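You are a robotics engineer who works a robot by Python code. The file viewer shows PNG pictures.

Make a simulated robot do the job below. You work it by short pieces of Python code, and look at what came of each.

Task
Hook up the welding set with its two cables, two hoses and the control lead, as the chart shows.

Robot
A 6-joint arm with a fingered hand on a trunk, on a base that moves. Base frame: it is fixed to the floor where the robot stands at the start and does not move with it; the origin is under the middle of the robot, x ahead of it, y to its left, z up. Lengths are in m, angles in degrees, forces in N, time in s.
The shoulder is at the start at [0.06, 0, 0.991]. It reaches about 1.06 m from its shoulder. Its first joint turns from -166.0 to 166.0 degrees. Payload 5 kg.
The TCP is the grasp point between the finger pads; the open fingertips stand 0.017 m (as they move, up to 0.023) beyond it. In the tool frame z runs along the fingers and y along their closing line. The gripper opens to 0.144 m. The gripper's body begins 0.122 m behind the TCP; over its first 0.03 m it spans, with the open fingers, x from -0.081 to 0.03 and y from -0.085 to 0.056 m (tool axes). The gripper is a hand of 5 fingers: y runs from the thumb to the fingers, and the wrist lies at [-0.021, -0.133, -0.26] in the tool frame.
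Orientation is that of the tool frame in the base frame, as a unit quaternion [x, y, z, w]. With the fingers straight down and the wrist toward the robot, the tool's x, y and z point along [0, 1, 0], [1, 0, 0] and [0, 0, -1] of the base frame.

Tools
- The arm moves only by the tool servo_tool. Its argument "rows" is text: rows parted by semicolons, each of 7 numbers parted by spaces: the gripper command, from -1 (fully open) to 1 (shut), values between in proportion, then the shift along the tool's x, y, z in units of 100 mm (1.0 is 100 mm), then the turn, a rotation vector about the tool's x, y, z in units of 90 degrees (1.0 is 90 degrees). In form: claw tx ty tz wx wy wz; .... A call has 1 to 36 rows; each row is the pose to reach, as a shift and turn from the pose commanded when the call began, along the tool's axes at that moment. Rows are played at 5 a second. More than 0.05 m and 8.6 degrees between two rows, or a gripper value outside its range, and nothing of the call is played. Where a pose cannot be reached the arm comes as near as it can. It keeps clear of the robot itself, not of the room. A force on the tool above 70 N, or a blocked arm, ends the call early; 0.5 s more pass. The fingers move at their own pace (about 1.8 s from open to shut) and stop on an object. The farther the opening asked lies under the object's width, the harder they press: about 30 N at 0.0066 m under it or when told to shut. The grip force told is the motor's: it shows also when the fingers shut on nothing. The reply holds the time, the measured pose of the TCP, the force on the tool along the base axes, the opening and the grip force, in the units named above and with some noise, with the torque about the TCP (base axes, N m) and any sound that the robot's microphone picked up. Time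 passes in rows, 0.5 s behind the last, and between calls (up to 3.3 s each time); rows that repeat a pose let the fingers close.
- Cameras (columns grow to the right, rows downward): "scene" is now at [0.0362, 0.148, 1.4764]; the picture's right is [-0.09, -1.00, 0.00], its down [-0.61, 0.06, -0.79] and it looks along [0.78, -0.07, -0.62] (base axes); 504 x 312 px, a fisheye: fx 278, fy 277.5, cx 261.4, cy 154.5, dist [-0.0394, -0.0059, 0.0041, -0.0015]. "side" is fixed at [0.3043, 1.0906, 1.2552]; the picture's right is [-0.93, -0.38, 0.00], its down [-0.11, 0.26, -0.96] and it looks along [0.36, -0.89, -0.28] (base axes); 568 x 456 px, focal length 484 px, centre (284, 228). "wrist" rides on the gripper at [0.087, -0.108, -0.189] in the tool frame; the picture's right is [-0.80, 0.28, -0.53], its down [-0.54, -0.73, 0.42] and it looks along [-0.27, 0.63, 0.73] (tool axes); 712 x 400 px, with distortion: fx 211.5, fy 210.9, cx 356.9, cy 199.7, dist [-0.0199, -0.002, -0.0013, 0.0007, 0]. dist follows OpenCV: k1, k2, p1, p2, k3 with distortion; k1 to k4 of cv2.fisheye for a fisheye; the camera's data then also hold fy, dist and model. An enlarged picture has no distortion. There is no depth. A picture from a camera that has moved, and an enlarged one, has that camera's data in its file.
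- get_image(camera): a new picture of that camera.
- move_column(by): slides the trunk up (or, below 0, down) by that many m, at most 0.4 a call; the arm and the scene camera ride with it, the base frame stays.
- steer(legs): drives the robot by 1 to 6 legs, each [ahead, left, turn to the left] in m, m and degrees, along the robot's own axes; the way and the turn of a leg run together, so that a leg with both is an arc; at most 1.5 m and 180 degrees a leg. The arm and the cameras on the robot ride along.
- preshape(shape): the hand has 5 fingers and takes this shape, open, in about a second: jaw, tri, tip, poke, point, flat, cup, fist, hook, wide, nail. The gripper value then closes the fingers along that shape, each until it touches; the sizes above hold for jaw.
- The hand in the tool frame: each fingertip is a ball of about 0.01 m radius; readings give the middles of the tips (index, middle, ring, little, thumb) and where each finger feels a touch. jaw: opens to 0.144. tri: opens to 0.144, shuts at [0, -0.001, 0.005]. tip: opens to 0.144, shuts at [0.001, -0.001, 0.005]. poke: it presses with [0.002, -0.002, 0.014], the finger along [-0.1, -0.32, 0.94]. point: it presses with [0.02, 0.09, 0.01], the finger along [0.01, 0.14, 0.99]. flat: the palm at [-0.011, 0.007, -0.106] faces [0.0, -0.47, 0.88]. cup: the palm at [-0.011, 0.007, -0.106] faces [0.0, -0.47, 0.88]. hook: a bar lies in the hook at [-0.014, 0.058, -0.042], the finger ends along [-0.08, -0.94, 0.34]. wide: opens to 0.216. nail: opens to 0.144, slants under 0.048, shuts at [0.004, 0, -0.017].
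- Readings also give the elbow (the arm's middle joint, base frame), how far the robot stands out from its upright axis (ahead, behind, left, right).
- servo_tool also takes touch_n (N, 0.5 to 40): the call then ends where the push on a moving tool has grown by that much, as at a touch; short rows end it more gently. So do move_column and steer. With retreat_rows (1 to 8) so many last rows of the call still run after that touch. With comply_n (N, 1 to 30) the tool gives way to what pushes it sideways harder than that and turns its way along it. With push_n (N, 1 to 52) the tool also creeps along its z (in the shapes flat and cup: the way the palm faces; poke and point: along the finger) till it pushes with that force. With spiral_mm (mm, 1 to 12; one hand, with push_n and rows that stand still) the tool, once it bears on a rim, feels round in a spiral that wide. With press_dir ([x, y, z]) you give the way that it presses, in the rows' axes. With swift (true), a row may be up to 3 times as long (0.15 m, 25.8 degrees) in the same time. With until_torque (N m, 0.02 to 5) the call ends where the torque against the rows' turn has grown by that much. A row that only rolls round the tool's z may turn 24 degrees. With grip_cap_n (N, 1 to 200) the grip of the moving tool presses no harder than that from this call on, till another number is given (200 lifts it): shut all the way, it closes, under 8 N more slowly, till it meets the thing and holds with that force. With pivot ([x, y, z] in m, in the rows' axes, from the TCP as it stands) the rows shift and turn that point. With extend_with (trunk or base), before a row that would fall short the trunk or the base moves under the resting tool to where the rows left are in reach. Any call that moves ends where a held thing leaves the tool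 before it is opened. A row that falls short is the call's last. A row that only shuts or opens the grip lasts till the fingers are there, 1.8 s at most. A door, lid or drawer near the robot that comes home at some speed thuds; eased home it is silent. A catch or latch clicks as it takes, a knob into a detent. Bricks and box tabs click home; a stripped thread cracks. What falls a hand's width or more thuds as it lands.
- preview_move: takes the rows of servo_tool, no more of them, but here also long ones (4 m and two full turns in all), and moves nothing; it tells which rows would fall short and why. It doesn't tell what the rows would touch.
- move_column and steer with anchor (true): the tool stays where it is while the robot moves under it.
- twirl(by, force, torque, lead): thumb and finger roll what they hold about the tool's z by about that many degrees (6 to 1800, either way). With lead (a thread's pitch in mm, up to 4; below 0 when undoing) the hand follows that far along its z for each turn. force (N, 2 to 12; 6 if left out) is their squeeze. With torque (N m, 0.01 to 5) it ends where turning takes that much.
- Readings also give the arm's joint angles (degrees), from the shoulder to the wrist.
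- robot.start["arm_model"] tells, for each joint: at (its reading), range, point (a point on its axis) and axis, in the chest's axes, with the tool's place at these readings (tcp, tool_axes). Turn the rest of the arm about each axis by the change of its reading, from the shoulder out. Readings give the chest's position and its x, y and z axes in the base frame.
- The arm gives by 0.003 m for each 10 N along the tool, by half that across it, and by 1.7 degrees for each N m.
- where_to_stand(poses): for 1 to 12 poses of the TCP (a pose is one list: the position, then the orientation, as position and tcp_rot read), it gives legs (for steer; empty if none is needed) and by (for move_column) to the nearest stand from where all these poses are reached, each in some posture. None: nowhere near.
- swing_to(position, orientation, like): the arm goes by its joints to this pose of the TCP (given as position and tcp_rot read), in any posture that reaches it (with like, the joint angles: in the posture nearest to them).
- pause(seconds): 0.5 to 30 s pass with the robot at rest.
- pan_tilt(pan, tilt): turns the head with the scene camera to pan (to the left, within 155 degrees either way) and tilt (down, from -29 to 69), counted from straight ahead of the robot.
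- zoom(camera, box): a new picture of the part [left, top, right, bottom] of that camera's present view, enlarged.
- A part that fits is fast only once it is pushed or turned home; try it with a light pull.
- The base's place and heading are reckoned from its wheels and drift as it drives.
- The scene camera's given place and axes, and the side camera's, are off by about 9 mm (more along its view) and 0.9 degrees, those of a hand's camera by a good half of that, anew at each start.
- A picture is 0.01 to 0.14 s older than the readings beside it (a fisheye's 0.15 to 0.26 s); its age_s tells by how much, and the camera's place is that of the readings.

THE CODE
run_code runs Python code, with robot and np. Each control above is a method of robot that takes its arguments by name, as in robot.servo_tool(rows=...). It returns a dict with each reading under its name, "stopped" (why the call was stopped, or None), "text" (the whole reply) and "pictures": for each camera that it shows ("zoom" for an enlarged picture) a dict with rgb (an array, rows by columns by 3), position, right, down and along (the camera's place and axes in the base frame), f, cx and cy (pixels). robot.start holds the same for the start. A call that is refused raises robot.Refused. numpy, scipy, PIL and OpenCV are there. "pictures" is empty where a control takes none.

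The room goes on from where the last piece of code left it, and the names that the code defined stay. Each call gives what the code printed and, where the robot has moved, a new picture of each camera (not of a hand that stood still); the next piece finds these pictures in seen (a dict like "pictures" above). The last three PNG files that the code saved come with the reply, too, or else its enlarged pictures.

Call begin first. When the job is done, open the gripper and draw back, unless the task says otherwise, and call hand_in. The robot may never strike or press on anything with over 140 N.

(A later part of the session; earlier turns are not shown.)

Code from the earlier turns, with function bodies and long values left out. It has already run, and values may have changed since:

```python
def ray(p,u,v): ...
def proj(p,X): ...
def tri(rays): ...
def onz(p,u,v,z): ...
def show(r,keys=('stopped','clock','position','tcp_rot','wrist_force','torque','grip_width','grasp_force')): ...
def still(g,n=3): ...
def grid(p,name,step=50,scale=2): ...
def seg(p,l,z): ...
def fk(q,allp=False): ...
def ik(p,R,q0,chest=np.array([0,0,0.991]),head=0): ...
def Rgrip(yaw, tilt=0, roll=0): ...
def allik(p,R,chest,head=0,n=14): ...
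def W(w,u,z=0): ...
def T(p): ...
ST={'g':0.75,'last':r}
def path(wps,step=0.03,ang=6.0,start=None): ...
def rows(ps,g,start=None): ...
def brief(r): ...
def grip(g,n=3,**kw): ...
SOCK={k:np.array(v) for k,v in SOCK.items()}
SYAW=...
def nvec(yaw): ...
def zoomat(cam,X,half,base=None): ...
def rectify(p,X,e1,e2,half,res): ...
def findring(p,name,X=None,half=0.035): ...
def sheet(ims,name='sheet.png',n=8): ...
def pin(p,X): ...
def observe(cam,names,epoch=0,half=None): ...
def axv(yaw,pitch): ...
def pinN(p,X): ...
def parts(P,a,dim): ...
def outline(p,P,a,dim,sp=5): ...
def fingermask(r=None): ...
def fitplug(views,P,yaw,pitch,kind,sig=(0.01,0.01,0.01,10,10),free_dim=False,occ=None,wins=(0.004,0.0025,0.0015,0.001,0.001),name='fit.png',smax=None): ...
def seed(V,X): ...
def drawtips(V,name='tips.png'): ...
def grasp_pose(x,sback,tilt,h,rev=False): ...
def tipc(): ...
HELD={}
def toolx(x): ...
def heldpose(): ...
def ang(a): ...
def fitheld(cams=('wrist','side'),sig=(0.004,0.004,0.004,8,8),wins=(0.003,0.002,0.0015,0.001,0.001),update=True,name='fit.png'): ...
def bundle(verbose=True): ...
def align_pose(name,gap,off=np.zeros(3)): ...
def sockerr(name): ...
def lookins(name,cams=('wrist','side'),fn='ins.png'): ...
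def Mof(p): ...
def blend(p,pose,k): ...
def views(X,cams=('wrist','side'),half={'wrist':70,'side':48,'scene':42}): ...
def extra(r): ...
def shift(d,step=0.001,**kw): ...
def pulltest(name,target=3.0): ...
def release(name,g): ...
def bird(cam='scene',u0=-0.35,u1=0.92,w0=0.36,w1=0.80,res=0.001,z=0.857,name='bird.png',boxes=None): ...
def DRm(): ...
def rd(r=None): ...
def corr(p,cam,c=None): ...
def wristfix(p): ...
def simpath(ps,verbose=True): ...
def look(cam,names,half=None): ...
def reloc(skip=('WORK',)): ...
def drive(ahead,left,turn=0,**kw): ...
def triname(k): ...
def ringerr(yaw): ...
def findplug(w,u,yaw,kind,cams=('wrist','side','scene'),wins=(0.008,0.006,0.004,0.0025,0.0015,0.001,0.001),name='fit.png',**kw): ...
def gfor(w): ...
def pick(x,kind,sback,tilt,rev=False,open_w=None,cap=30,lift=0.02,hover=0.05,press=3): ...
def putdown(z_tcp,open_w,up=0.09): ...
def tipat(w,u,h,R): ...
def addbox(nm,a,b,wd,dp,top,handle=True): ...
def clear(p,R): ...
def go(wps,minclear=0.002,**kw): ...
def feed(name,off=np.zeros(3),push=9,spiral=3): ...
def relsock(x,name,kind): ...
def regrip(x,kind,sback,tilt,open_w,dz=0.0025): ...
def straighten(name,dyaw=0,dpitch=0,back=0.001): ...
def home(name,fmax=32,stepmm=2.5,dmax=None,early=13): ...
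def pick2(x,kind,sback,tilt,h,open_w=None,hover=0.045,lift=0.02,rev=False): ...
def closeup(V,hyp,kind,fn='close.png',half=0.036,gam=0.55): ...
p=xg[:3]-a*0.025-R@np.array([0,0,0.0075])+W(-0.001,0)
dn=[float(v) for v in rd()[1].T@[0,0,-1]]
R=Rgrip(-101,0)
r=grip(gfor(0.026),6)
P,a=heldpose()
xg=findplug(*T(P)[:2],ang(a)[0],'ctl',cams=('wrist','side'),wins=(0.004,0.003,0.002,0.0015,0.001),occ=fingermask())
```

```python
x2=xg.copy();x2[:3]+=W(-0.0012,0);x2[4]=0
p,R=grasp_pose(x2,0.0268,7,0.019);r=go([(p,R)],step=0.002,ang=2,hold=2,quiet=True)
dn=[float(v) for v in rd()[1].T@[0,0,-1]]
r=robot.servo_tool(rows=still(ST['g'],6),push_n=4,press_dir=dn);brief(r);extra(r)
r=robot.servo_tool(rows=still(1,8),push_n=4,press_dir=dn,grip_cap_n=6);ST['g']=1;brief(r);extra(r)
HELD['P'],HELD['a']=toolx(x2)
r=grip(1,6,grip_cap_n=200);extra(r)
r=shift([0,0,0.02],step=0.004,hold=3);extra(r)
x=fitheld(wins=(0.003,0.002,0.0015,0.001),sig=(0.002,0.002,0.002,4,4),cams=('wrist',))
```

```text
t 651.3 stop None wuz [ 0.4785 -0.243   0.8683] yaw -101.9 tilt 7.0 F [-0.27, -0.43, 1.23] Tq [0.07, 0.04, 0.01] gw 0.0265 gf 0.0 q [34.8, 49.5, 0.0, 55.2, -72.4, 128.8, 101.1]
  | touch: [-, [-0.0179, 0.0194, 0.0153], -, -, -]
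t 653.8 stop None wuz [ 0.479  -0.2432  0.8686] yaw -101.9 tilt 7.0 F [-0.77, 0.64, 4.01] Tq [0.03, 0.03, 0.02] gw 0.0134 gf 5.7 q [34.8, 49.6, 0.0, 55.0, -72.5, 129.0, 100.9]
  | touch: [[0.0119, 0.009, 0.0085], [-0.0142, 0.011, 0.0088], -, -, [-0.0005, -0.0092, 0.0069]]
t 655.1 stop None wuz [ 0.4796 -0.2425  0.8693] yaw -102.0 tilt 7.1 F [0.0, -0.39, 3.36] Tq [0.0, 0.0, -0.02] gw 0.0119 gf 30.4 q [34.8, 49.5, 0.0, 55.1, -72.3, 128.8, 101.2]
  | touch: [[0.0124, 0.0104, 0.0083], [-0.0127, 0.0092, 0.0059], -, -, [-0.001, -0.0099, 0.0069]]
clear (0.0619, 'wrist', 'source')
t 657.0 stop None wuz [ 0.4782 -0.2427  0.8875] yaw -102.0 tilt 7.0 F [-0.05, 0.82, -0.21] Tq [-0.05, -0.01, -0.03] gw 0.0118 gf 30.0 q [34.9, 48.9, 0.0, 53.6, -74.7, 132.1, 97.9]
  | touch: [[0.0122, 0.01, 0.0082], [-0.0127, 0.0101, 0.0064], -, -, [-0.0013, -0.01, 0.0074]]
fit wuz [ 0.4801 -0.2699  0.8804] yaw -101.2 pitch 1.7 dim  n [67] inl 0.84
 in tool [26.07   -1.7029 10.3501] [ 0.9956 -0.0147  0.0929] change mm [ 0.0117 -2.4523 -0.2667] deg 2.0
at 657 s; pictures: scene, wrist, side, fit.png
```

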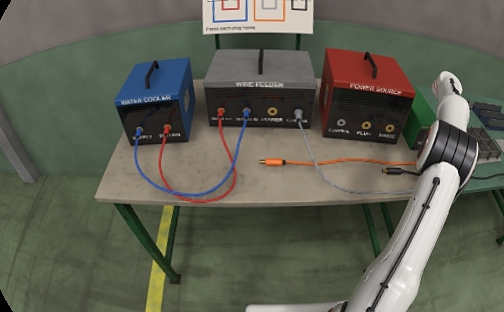

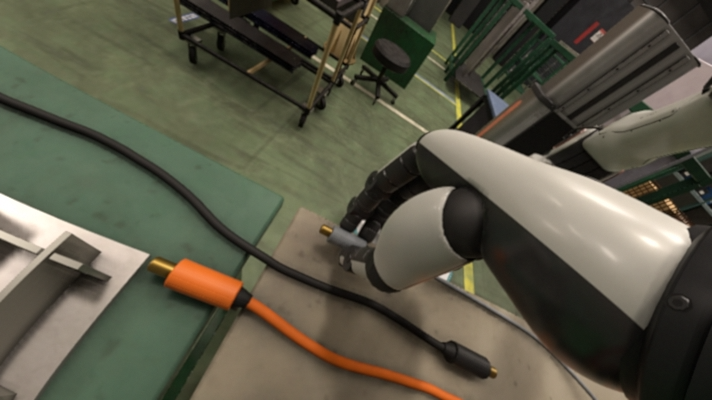

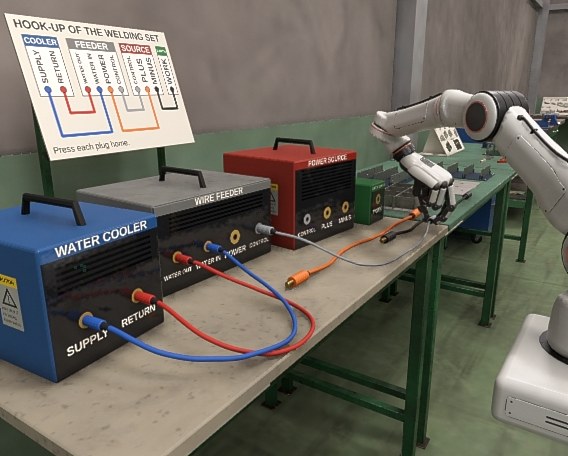

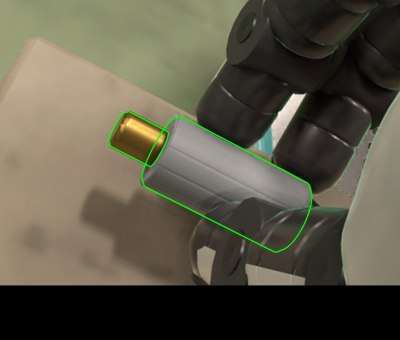

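```python
r=go([(W(0.485,-0.20,0.94),Rgrip(-100,7)),(W(0.52,-0.07,0.95),Rgrip(-72,7)),(W(0.565,0.05,0.945),Rgrip(-38,7)),(W(0.58,0.113,0.937),Rgrip(-18.5,6))],step=0.009,ang=3);extra(r)
ims=look('wrist',['SCTRL','PLUS']);reloc()
x=fitheld(sig=(0.0015,0.0015,0.002,3,3))
P,a=heldpose();closeup(views(P-a*0.015,('wrist','side'),{'wrist':60,'side':48}),[(P,a)],'ctl')
print(clear(*align_pose('SCTRL',-0.016)))
```

```text
clear (0.0452, 'cam', 'sourceH')
sim: n 46 err 0.0000 maxstep 2.2 end [-4, 14, 0, 100, -65, 86, 92] minJ6 86 minJ2 14
t 667.7 stop None wuz [0.5804 0.1136 0.9382] yaw -18.3 tilt 6.1 F [0.1, -0.3, -0.9] Tq [0.04, 0.02, -0.01] gw 0.0123 gf 29.9 q [-4.2, 13.3, 0.0, 100.7, -64.5, 85.9, 91.5]
  | touch: [[0.0111, 0.0084, 0.0082], [-0.0128, 0.0105, 0.0057], -, -, [-0.0021, -0.0099, 0.0068]]
drift deg -0.39 [0.0063 0.0083 0.    ] res [('s', 'POWER', 1.4), ('s', 'FCTRL', 1.7), ('s', 'SCTRL', 1.7), ('s', 'PLUS', 2.2), ('s', 'MINUS', 1.5), ('w', 'POWER', 0.3), ('w', 'FCTRL', 0.1), ('w', 'SCTRL', 0.5), ('w', 'POWER', 0.6), ('w', 'FCTRL', 0.4), ('w', 'POWER', 0.5), ('w', 'FCTRL', 0.7), ('w', 'SCTRL', 0.4), ('w', 'PLUS', 0.2)]
fit wuz [0.606  0.1123 0.9284] yaw -17.7 pitch -1.1 dim  n [65, 30] inl 0.82
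 in tool [24.8264 -1.1351 12.4299] [ 0.9921 -0.0128  0.1246] change mm [-1.2436  0.5678  2.0798] deg 1.8
(0.0012, 'thumbbase', 'source')
at 668 s; pictures: scene, wrist, side, fit.png, close.png
```

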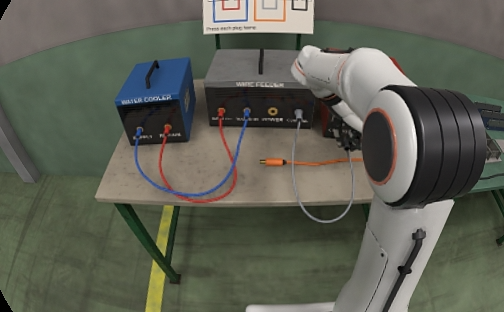

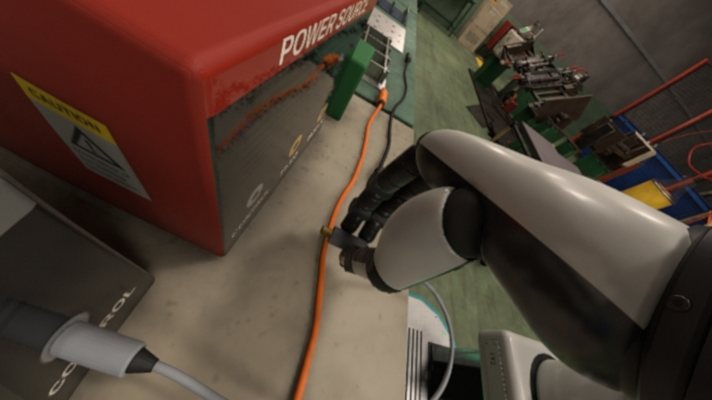

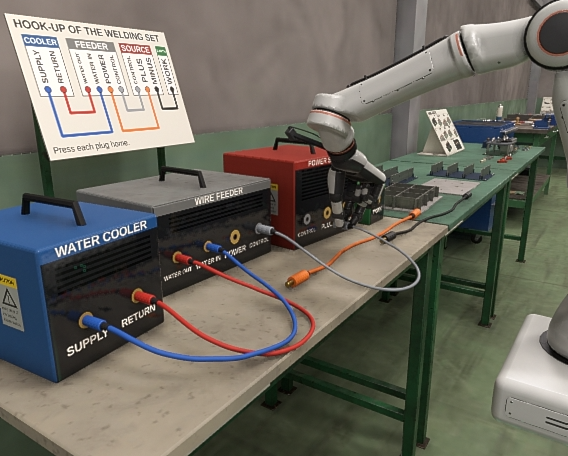

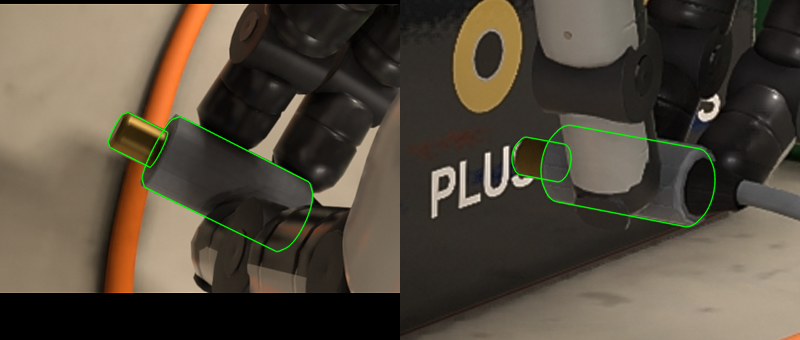

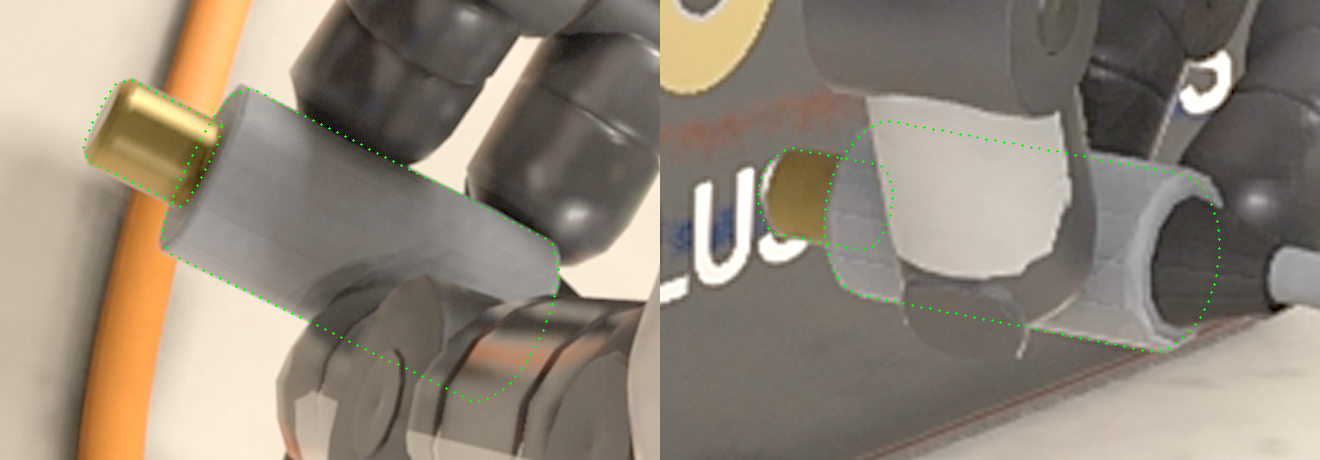

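```python
p,R=align_pose('SCTRL',0.03);r=go([(p,R)],step=0.008,ang=2,hold=2)
x=fitheld(sig=(0.001,0.001,0.001,2,2),name=None)
e=feed('SCTRL')
ok=False
if e[0]>3.5: ok=home('SCTRL',fmax=26)
print(ok);extra(ST['last'])
V=lookins('SCTRL')
```

```text
clear (0.0471, 'thumbbase', 'source')
sim: n 6 err 0.0000 maxstep 1.4 end [-3, 20, 0, 92, -65, 87, 91] minJ6 86 minJ2 13
t 669.6 stop None wuz [0.6241 0.109  0.933 ] yaw -19.0 tilt 7.1 F [0.01, -0.38, -0.51] Tq [0.0, -0.01, 0.03] gw 0.0113 gf 29.7 q [-3.6, 19.9, 0.0, 92.7, -65.1, 86.5, 91.3]
fit wuz [0.6512 0.1082 0.9236] yaw -16.3 pitch 0.3 dim  n [65, 29] inl 0.93
 in tool [25.6722 -2.3819 12.6067] [ 0.9918 -0.0476  0.1187] change mm [ 0.8458 -1.2468  0.1768] deg 2.0
before [-3.8177  1.352   0.0435] clear (0.0193, 'thumbbase', 'source')
t 674.6 stop stopped in row 10: the force on the tool changed by as much as was asked; the commanded pose now lies on the row's line, as far along as the tool got wuz [0.6549 0.1047 0.9346] yaw -21.1 tilt 6.9 F [0.7, 2.2, 1.4] Tq [0.01, -0.05, 0.07] gw 0.0109 gf 30.1 q [-3.1, 25.6, 0.0, 84.2, -65.6, 90.3, 88.9]
fed [ 2.4488 -0.6492  0.4473] [0.7, 2.2, 1.4]
t 691.4 stop None wuz [0.6612 0.1049 0.9391] yaw -22.6 tilt 3.0 F [-4.54, 3.22, 0.9] Tq [0.08, -0.09, 0.17] gw 0.011 gf 30.5 q [-2.9, 29.8, 0.0, 77.0, -67.6, 98.3, 82.1]
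  | touch: [[0.0111, 0.0069, 0.0079], [-0.0129, 0.0101, 0.0071], -, -, [-0.0013, -0.0104, 0.0066]]
  | the tool went since the first touch: [0.0049, -0.0014, 0.004]
spiral [ 7.9666 -0.8504  2.2449]
  f -3.9 lat [ 1.7  4.9 -0.1] pos [ 8.5 -1.6  1.6] tq [0.06, -0.03, 0.13] gf 30.3 
  f -11.4 lat [1.3 3.9 0.8] pos [ 8.6 -2.   1.3] tq [0.0, -0.04, 0.12] gf 30.4 
  f -16.9 lat [0.4 1.3 1. ] pos [ 9.2 -1.8  0.9] tq [0.01, -0.05, 0.12] gf 29.8 
  f -19.6 lat [0.3 1.  0.8] pos [11.7 -1.2  2.5] tq [-0.18, -0.29, 0.15] gf 29.9 
  f -24.1 lat [-0.4 -1.3  0.8] pos [11.6 -2.2  2.8] tq [-0.25, -0.5, 0.19] gf 28.8 
  f -30.2 lat [-0.7 -2.1  0.4] pos [14.9 -2.1  3.7] tq [-0.5, -0.98, 0.35] gf 30.0 
False
  | touch: [[0.0108, 0.0063, 0.0083], [-0.0148, 0.011, 0.0075], -, -, [-0.0066, -0.0089, 0.0078]]
tip vs socket (in,left,up) mm [14.9349 -2.1401  3.7394]
at 702 s; pictures: scene, wrist, side, ins.png
```

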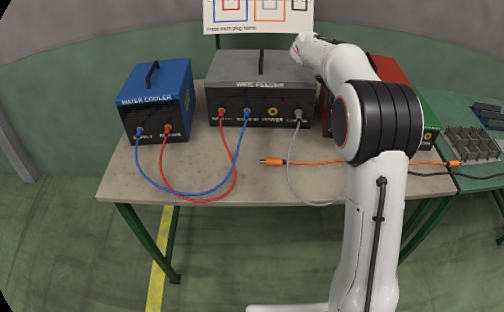

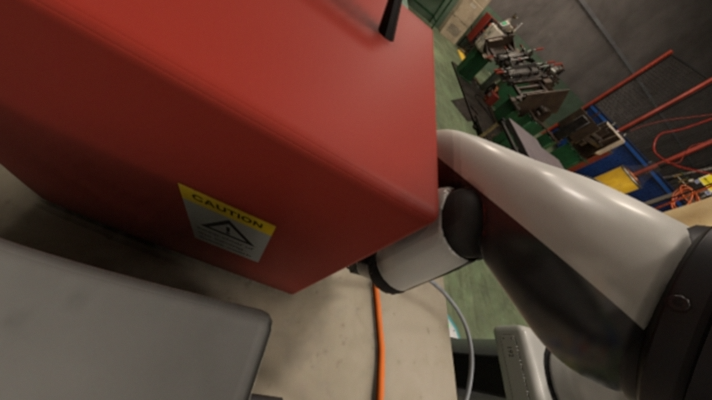

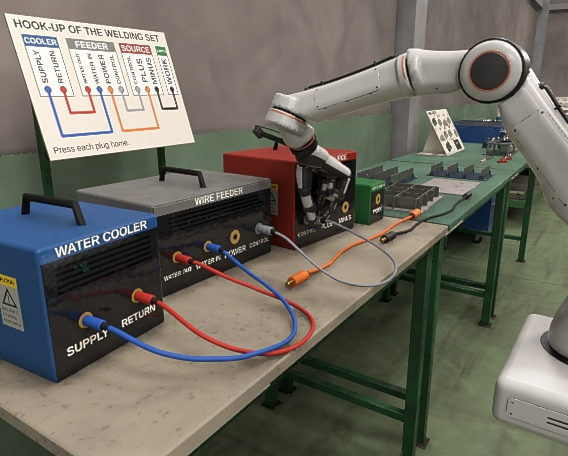

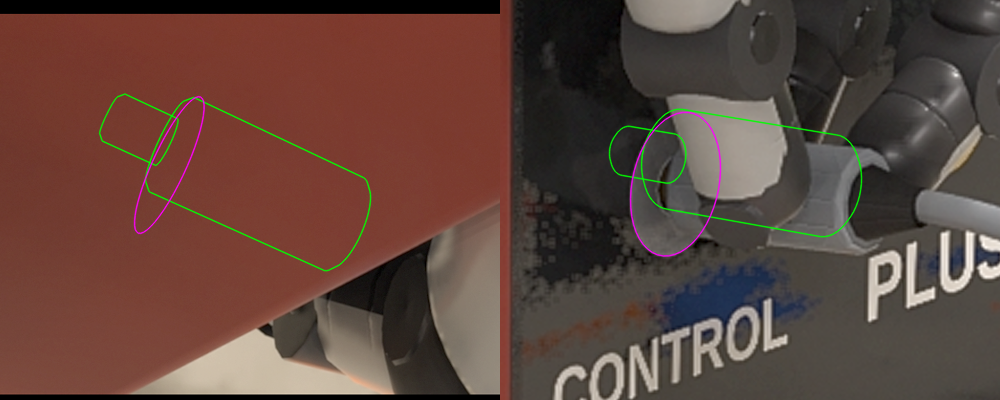

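```python
f=pulltest('SCTRL',target=0.0);brief(ST['last'])
r=grip(gfor(0.027),6);extra(r)
n=nvec(SYAW['SCTRL']);p,R=rd()
r=go([(p-n*0.012+[0,0,0.004],Rgrip(-20,12))],step=0.003,ang=2,hold=2,minclear=-0.01);extra(r)
V=views(SOCK['SCTRL']-n*0.025,('wrist','side'),{'wrist':60,'side':48})
x=fitplug(V,SOCK['SCTRL']-n*0.004,SYAW['SCTRL'],1,'ctl',sig=(0.003,0.002,0.002,4,4),occ=fingermask(),wins=(0.003,0.002,0.0015,0.001),name=None)
relsock(x,'SCTRL','ctl');closeup(V,[(x[:3],axv(x[3],x[4]))],'ctl')
```

```text
axial -17.6 depth 14.4 
  axial -7.5 depth 14.1 
  axial 0.2 depth 13.7 
t 705.7 stop None wuz [0.6666 0.1031 0.9397] yaw -22.6 tilt 3.9 F [0.63, 1.2, -1.34] Tq [-0.22, -0.51, 0.16] gw 0.0111 gf 29.8 q [-2.9, 30.2, 0.0, 76.5, -67.8, 97.8, 82.9]
t 707.9 stop None wuz [0.6649 0.1033 0.9387] yaw -22.6 tilt 3.7 F [-2.83, 1.14, -0.75] Tq [-0.15, -0.47, 0.21] gw 0.0259 gf 0.1 q [-2.8, 30.3, 0.0, 76.4, -67.8, 98.0, 82.7]
  | touch: [-, -, -, -, [0.0307, -0.0399, -0.1113]]
clear (0.0158, 'thumbbase', 'source')
sim: n 5 err 0.0000 maxstep 3.0 end [-3, 21, 0, 90, -65, 84, 96] minJ6 84 minJ2 21
t 709.4 stop None wuz [0.6529 0.1048 0.9431] yaw -20.3 tilt 11.3 F [-0.13, 0.15, 0.12] Tq [0.0, -0.01, -0.01] gw 0.0261 gf 0.0 q [-3.2, 21.6, 0.0, 89.3, -65.1, 84.6, 94.5]
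fit wuz [0.6877 0.1025 0.9245] yaw -16.0 pitch -1.0 dim  n [100, 36] inl 0.86
tip [ 8.2 -0.  -0.5] rear [-43.7  -2.3   0.4] dyaw 2.5 pitch -1.0
at 709 s; pictures: scene, wrist, side, close.png
```

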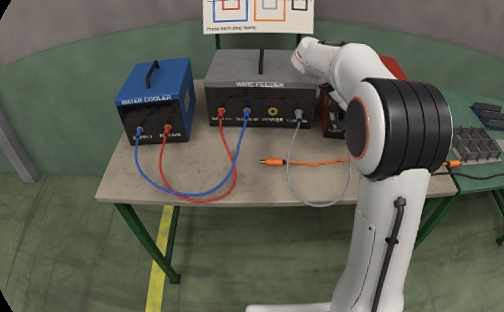

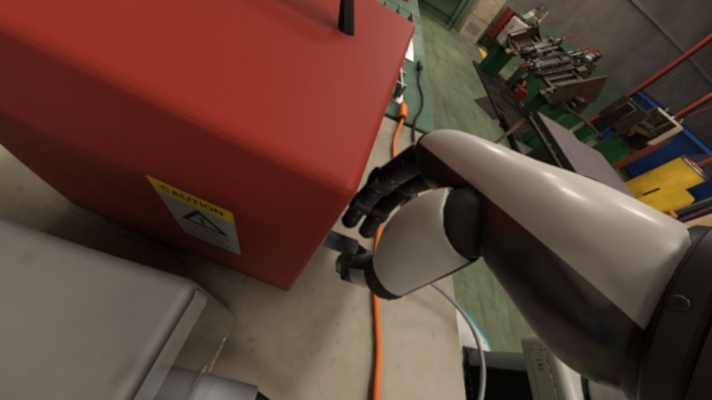

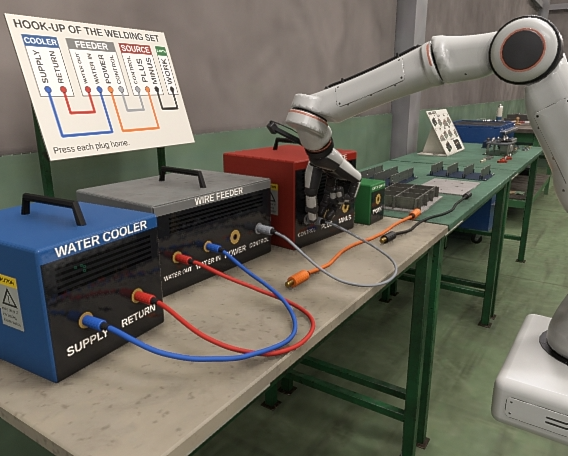

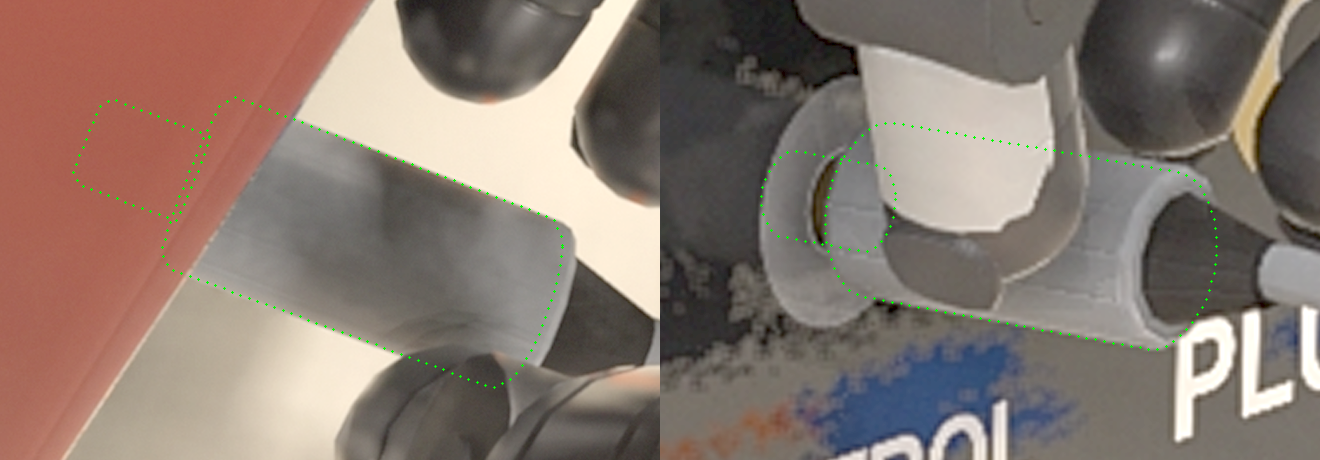

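```python
import inspect
print(x)
p,R=rd() if False else (None,None)
print(HELD)
```

```text
[  0.6936  -0.0488   0.9245 -15.9934  -1.0084   0.0097   0.04     0.0048   0.012 ]
{'kind': 'ctl', 'P': array([ 0.0257, -0.0024,  0.0126]), 'a': array([ 0.9918, -0.0476,  0.1187])}
at 709 s; pictures: none, as the robot has not moved
```

```python
r=robot.pause(seconds=0.5); print(r['text'])
```

```text
clock: 709.9
position: [0.6542, -0.0437, 0.9437]
tcp_rot: [0.98, -0.172, 0.097, 0.016]
wrist_force: [-0.7, 0.1, 0.2]
mean force: [-0.17, -0.12, 0.39]
torque: [0.01, 0.04, 0.02]
grip_width: 0.0261
grasp_force: 0.1
shape: tri
fingertips: [[0.0126, 0.023, 0.0061], [-0.0122, 0.0232, 0.0059], [-0.0364, -0.0094, -0.0789], [-0.0517, -0.0116, -0.0876], [-0.0001, -0.0233, 0.0044]]
joint angles: [-3.2, 21.6, 0.0, 89.2, -65.1, 84.7, 94.5]
elbow: [0.2389, 0.1698, 1.3079]
trunk travel left (down, up): [-0.4, 0.19]
robot x, y, heading: [0.0167, 0.2063, -12.1]
stands out: [0.757, 0.319, 0.319, 0.319]
chest position: [0.0157, 0.2077, 0.9908]
chest axes: [[0.9769, -0.2135, -0.0012], [0.2135, 0.9769, -0.0004], [0.0013, 0.0001, 1.0]]
head pan, tilt: [0.1, 44.9]
at 710 s; pictures: scene, wrist, side
```

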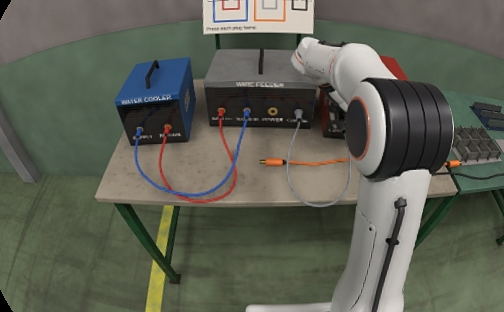

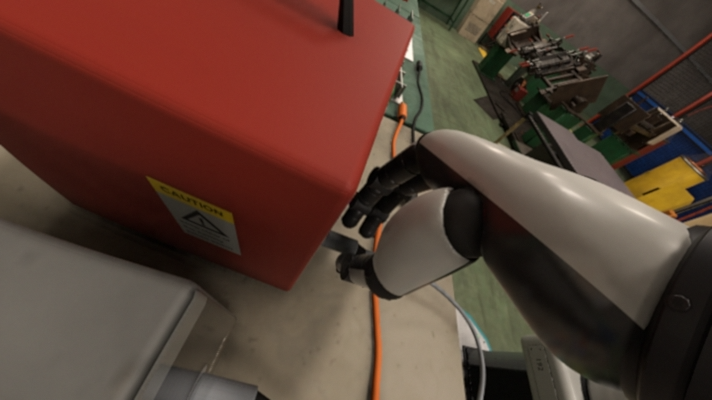

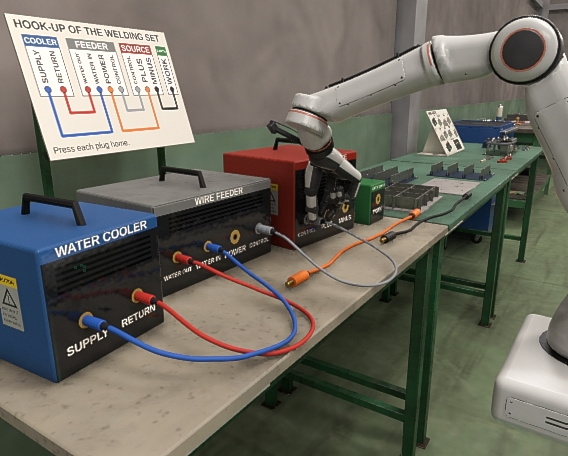

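```python
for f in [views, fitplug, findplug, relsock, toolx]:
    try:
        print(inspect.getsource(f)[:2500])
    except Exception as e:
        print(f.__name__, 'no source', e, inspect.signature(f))
rd(r)
n=nvec(SYAW['SCTRL'])
p,R=rd()
r=grip(gfor(0.034),4)
r=go([(p-n*0.004+[0,0,0.02],R),(p-n*0.02+[0,0,0.06],Rgrip(-18.5,16))],step=0.008,touch_n=5)
```

```text
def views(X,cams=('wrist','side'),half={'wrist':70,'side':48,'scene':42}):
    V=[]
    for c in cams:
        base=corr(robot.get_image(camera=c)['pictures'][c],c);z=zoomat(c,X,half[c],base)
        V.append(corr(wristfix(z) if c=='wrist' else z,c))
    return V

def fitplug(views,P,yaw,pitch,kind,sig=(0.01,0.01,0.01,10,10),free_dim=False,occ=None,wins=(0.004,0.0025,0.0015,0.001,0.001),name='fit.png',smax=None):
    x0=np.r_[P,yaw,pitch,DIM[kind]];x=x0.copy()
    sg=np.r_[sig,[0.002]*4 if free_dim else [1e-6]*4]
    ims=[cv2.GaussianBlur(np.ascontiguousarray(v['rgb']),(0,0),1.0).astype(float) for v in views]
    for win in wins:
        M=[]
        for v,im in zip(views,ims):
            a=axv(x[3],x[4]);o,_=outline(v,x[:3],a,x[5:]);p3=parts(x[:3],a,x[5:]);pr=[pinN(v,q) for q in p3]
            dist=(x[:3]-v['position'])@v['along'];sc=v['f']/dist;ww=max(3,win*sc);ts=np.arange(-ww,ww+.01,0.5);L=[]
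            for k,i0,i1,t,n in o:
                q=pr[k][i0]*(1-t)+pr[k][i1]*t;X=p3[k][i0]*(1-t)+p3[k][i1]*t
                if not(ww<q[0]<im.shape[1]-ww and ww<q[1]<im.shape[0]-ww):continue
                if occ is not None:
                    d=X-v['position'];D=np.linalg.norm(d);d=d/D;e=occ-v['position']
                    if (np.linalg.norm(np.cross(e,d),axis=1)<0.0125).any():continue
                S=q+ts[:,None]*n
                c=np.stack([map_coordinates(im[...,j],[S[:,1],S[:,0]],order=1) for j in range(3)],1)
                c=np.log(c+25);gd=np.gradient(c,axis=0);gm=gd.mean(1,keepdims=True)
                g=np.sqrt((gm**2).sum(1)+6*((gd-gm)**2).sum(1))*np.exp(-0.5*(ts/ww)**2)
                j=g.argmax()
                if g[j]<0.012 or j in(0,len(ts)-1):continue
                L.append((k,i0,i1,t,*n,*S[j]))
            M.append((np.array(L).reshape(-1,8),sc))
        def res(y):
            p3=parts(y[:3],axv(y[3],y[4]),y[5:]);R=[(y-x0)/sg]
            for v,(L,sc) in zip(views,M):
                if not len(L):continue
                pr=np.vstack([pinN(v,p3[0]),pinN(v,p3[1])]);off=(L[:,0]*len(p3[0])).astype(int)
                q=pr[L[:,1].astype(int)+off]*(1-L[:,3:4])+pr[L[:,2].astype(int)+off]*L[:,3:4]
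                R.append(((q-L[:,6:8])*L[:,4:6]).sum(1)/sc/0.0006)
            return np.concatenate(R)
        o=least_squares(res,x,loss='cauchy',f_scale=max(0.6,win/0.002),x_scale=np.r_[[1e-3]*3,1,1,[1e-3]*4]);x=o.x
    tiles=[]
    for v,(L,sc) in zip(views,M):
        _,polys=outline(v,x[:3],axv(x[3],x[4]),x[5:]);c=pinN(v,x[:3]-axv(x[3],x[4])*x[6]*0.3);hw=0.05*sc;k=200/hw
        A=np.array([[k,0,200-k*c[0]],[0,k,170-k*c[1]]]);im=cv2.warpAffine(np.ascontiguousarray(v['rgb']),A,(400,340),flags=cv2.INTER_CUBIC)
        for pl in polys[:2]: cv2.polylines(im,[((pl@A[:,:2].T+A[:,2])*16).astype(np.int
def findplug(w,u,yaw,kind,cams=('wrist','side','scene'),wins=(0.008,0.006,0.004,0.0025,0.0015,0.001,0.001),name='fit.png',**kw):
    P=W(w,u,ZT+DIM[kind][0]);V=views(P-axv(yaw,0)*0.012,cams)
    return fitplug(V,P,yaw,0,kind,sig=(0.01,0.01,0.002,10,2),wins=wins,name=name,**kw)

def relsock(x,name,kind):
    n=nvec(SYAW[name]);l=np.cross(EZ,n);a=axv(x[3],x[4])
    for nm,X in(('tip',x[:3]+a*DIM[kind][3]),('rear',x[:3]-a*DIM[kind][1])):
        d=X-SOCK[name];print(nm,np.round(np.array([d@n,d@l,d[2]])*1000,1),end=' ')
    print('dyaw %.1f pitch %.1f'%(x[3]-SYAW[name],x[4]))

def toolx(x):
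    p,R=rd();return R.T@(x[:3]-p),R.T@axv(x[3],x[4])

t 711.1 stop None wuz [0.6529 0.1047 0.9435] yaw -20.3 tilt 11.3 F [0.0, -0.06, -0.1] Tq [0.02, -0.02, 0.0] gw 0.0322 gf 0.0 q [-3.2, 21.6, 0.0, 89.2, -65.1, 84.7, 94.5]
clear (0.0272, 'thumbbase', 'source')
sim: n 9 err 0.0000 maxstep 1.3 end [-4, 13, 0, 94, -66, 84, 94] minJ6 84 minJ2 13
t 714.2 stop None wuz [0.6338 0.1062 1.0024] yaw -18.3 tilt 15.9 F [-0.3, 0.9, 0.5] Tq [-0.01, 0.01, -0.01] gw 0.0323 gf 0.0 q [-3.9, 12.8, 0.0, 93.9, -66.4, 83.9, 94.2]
at 714 s; pictures: scene, wrist, side
```

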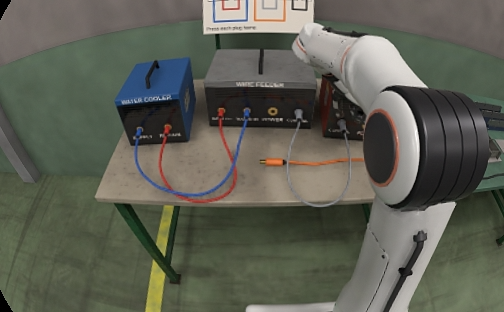

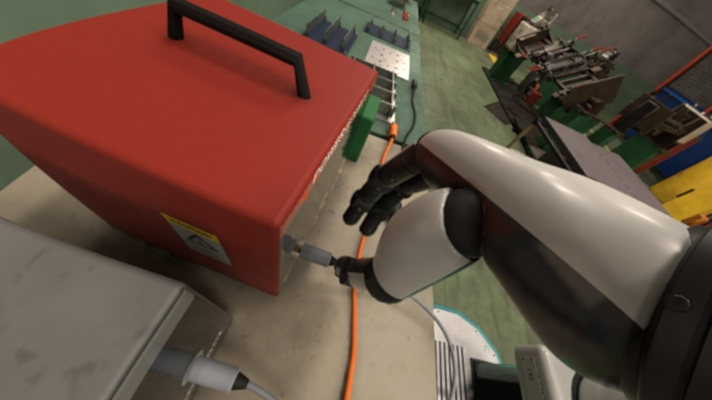

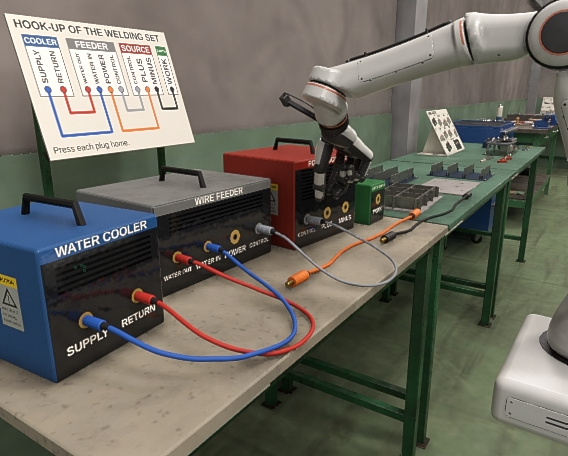

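```python
r=robot.preshape(shape='nail');rd(r);ST['g']=-1
r=grip(gfor(0.034),8)
V=views(x[:3]-n*0.015,('wrist','side','scene'))
x2=fitplug(V,x[:3],x[3],x[4],'ctl',sig=(0.003,0.003,0.003,4,4),wins=(0.003,0.002,0.0015,0.001,0.001),occ=fingermask())
relsock(x2,'SCTRL','ctl')
closeup(V[:2],[(x2[:3],axv(x2[3],x2[4]))],'ctl')
```

```text
t 719.0 stop None wuz [0.6338 0.1063 1.0023] yaw -18.3 tilt 15.9 F [-0.08, -0.04, 0.0] Tq [0.0, 0.0, -0.03] gw 0.034 gf 0.1 q [-3.9, 12.8, 0.0, 93.8, -66.4, 83.9, 94.2]
fit wuz [0.6875 0.1028 0.9249] yaw -16.6 pitch -1.4 dim  n [95, 53, 35] inl 0.83
tip [ 8.   0.1 -0.2] rear [-44.   -1.6   1. ] dyaw 1.9 pitch -1.4
at 719 s; pictures: scene, wrist, side, fit.png, close.png
```

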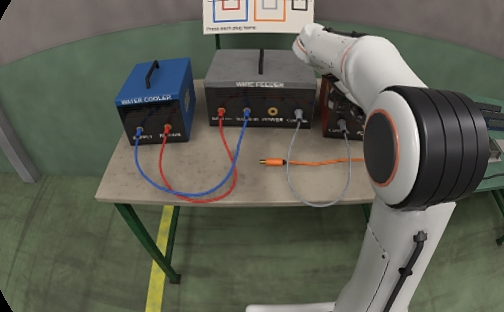

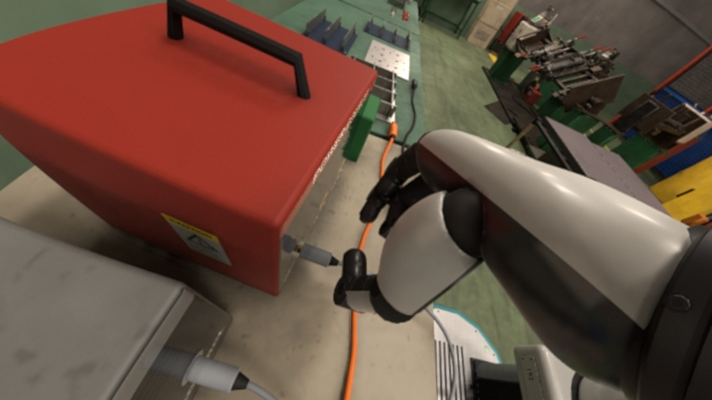

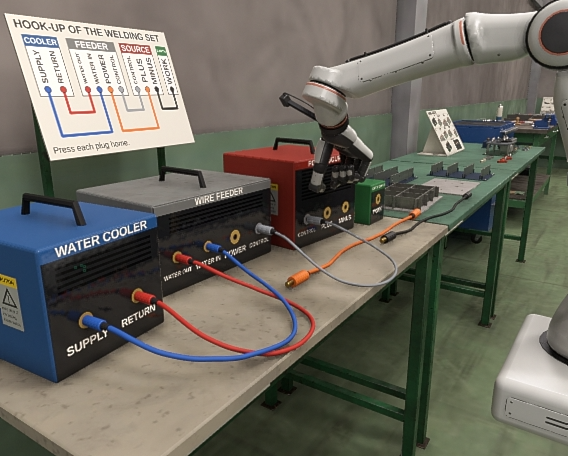

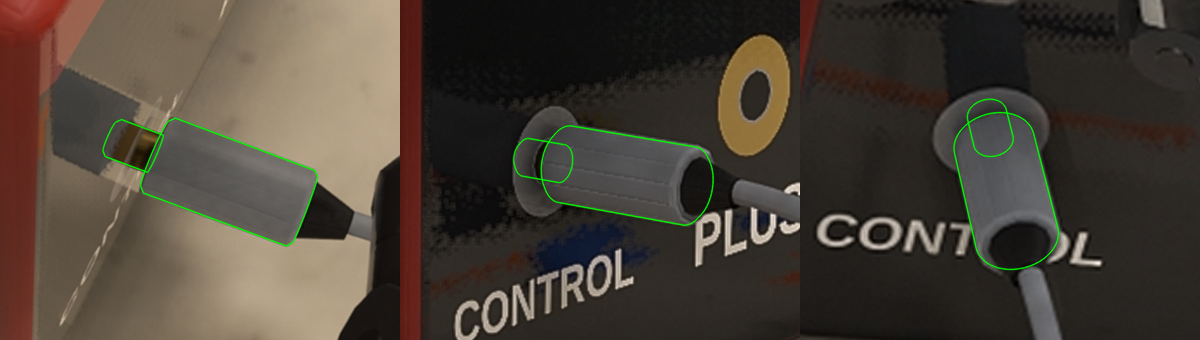

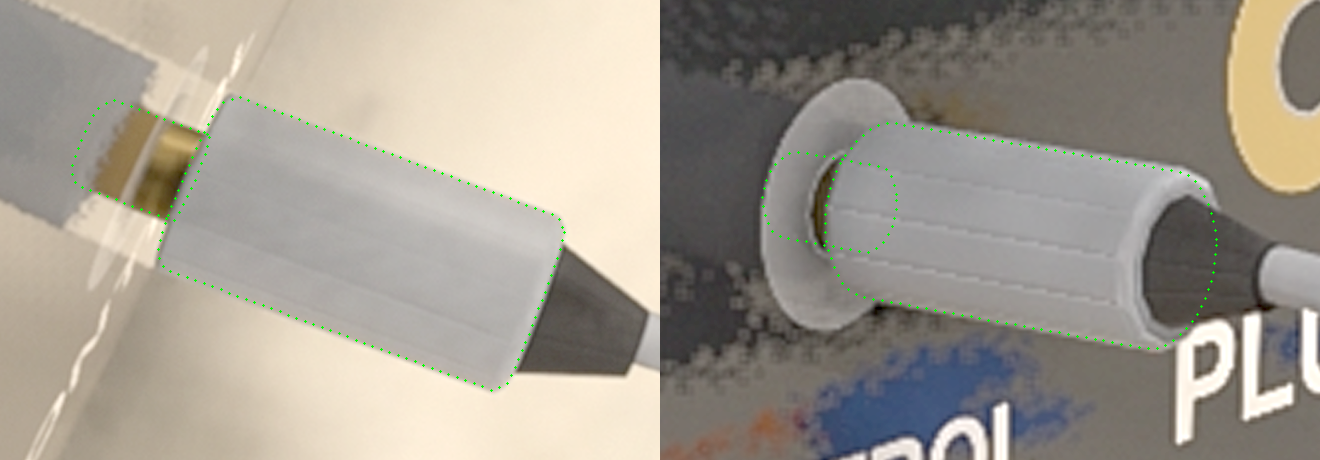

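```python
x=x2
a=axv(x[3],x[4]);R=Rgrip(x[3],15+x[4]);off=np.array([0.0035,-0.001,-0.017+0.001+0.0025])
p=x[:3]-a*0.026-R@off
print(clear(p,R),clear(p+n*0.006,R))
r=go([(p+[0,0,0.03],R)],g=gfor(0.030),step=0.01,hold=3)
regrip(x,'ctl',0.026,15,0.030)
print(sockerr('SCTRL'))
V=lookins('SCTRL')
```

```text
(0.0198, 'ixDIP', 'source') (0.0138, 'ixDIP', 'source')
clear (0.0198, 'ixDIP', 'source')
sim: n 7 err 0.0000 maxstep 1.1 end [-3, 20, 0, 92, -65, 79, 97] minJ6 79 minJ2 13
t 721.1 stop None wuz [0.6612 0.1032 0.9422] yaw -17.1 tilt 13.7 F [0.25, -0.2, -0.45] Tq [-0.02, 0.01, 0.0] gw 0.0291 gf 0.0 q [-3.1, 20.3, 0.0, 91.9, -65.0, 79.0, 96.8]
clear (0.0198, 'ixDIP', 'source')
sim: n 16 err 0.0000 maxstep 0.2 end [-3, 22, 0, 94, -65, 75, 101] minJ6 75 minJ2 20
t 724.9 stop None wuz [0.6605 0.1042 0.9121] yaw -16.4 tilt 13.5 F [-0.45, 0.12, -0.59] Tq [0.02, 0.01, 0.01] gw 0.0291 gf 0.2 q [-3.0, 21.6, 0.0, 94.4, -64.5, 74.9, 100.3]
t 727.1 stop None wuz [0.6602 0.1039 0.9114] yaw -16.5 tilt 13.5 F [-0.44, -0.77, -0.13] Tq [0.03, -0.03, 0.0] gw 0.0138 gf 4.8 q [-3.0, 21.6, 0.0, 94.3, -64.5, 74.8, 100.3]
  | touch: [[0.0032, 0.009, -0.0153], -, -, -, [0.0019, -0.0109, -0.0161]]
t 728.2 stop None wuz [0.6604 0.1039 0.9114] yaw -16.5 tilt 13.5 F [-1.84, -1.62, -0.01] Tq [-0.01, 0.01, -0.07] gw 0.0119 gf 29.4 q [-2.9, 21.7, 0.0, 94.3, -64.5, 74.9, 100.3]
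  | touch: [[0.0042, 0.0088, -0.0147], -, -, -, [0.0014, -0.0098, -0.0157]]
[ 7.9577  0.1162 -0.217 ]
tip vs socket (in,left,up) mm [ 7.9577  0.1162 -0.217 ]
at 728 s; pictures: scene, wrist, side, ins.png
```

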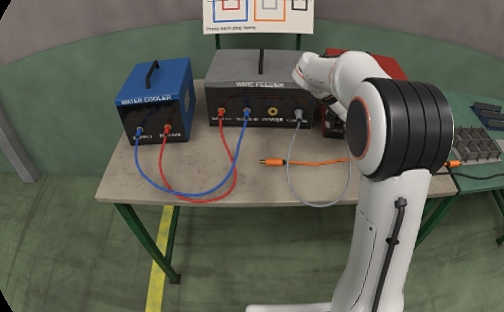

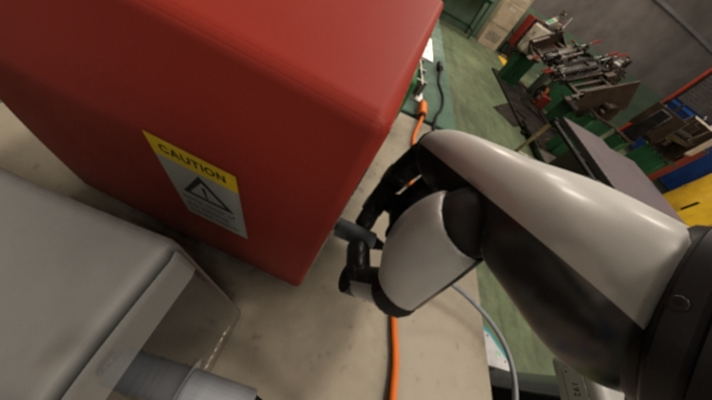

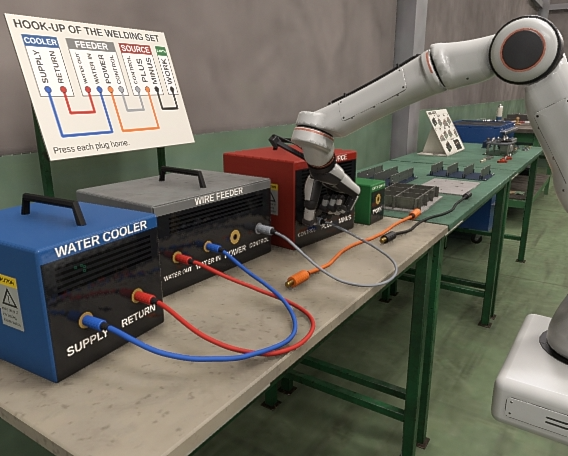

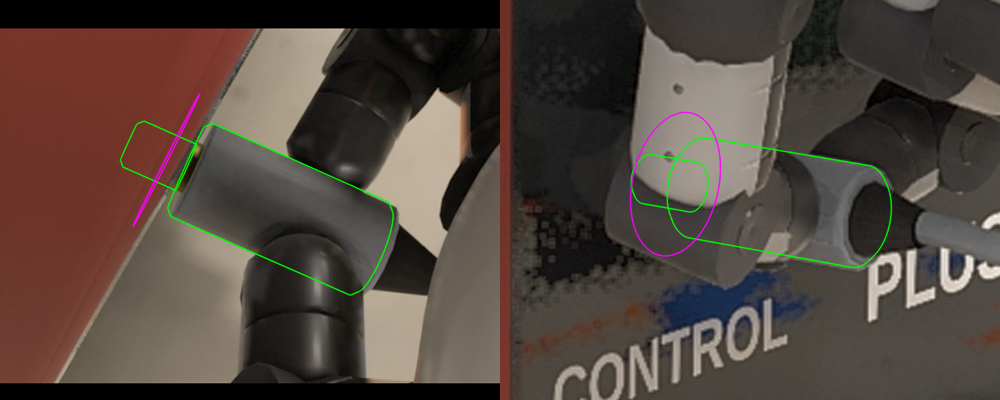

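```python
ok=home('SCTRL',fmax=30,stepmm=2.0)
print(ok,clear(*rd()))
```

```text
f -5.7 lat [-0.6 -1.8 -0.3] pos [ 8.8 -0.1 -0.1] tq [0.0, -0.07, -0.07] gf 30.4 
  f -9.3 lat [-0.7 -2.1 -0. ] pos [ 9.  -0.5 -0.1] tq [-0.03, -0.15, 0.02] gf 30.3 
  f -14.1 lat [-0.5 -1.6  0.1] pos [ 9.9 -0.5 -0.3] tq [-0.04, -0.26, -0.05] gf 30.2 
  f -17.8 lat [-1.  -3.1  0.3] pos [10.6 -2.2 -1. ] tq [0.02, -0.26, -0.24] gf 30.3 
  f -19.5 lat [-0.9 -2.7  0.6] pos [11.2 -1.2  0.1] tq [-0.06, -0.3, -0.21] gf 30.1 
  f -22.9 lat [-0.8 -2.4  0.7] pos [11.7 -1.9 -0.5] tq [-0.05, -0.35, -0.17] gf 29.7 
  f -24.8 lat [-0.3 -1.   1.4] pos [13.9 -2.2  0.8] tq [-0.15, -0.37, -0.18] gf 29.2 
  f -27.1 lat [-0.4 -1.2  1.9] pos [15.  -1.4  0.6] tq [-0.15, -0.37, -0.17] gf 30.0 
  f -27.0 lat [-0.4 -1.2  1.6] pos [16.7 -1.7  1.5] tq [-0.13, -0.39, -0.11] gf 29.9 
  f -27.4 lat [0.  0.  1.7] pos [19.4 -2.5  1.2] tq [-0.15, -0.36, -0.09] gf 29.5 
False (0.0094, 'ixDIP', 'source')
at 744 s; pictures: scene, wrist, side
```

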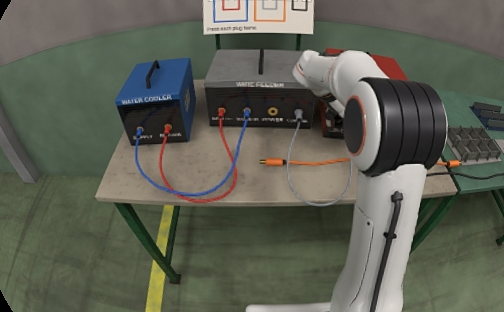

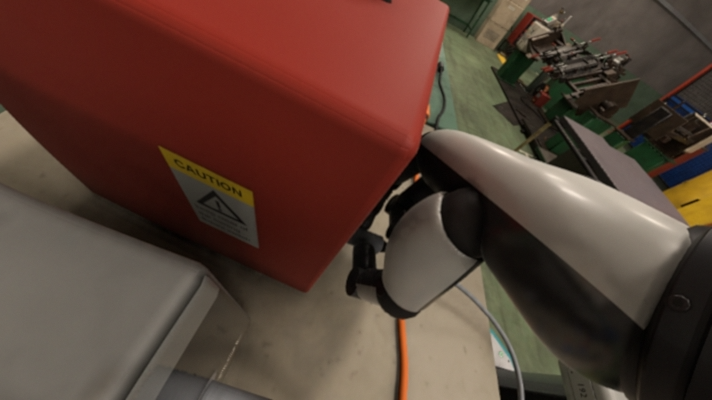

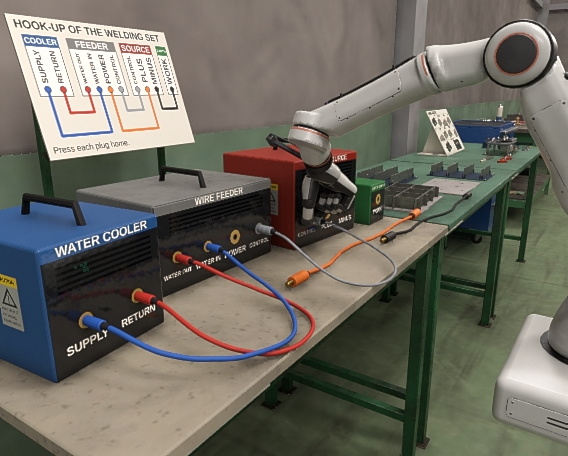

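```python
pulltest('SCTRL',target=0.3)
r=grip(gfor(0.032),6)
p,R=rd()
r=go([(p-n*0.008+[0,0,0.012],R),(p-n*0.035+[0,0,0.075],R)],step=0.01)
V=views(x[:3]-n*0.015,('wrist','side','scene'))
x2=fitplug(V,x[:3]+n*0.001,x[3],x[4],'ctl',sig=(0.003,0.003,0.003,4,4),wins=(0.004,0.003,0.002,0.0015,0.001,0.001),occ=fingermask())
relsock(x2,'SCTRL','ctl')
closeup(V[:2],[(x2[:3],axv(x2[3],x2[4]))],'ctl')
```

```text
axial -19.2 depth 19.1 
  axial -8.1 depth 17.7 
  axial -4.2 depth 19.1 
  axial 1.8 depth 19.0 
t 751.4 stop None wuz [0.67   0.1011 0.9124] yaw -16.4 tilt 13.5 F [0.53, 0.14, 0.65] Tq [0.02, -0.01, -0.01] gw 0.0325 gf 0.0 q [-2.6, 22.9, 0.0, 92.4, -64.4, 75.1, 99.4]
clear (0.0185, 'ixDIP', 'source')
sim: n 9 err 0.0000 maxstep 1.1 end [-3, 14, 0, 93, -65, 83, 92] minJ6 75 minJ2 14
t 753.7 stop None wuz [0.6336 0.1044 0.9876] yaw -16.4 tilt 13.6 F [0.0, -0.1, 0.2] Tq [0.0, 0.03, 0.0] gw 0.0325 gf 0.0 q [-3.1, 13.9, 0.0, 93.9, -64.9, 82.5, 91.7]
fit wuz [0.6887 0.1022 0.925 ] yaw -15.5 pitch 2.3 dim  n [92, 54, 34] inl 0.79
tip [ 9.2 -0.2  0.7] rear [-42.7  -2.9  -1.4] dyaw 3.0 pitch 2.3
at 754 s; pictures: scene, wrist, side, fit.png, close.png
```

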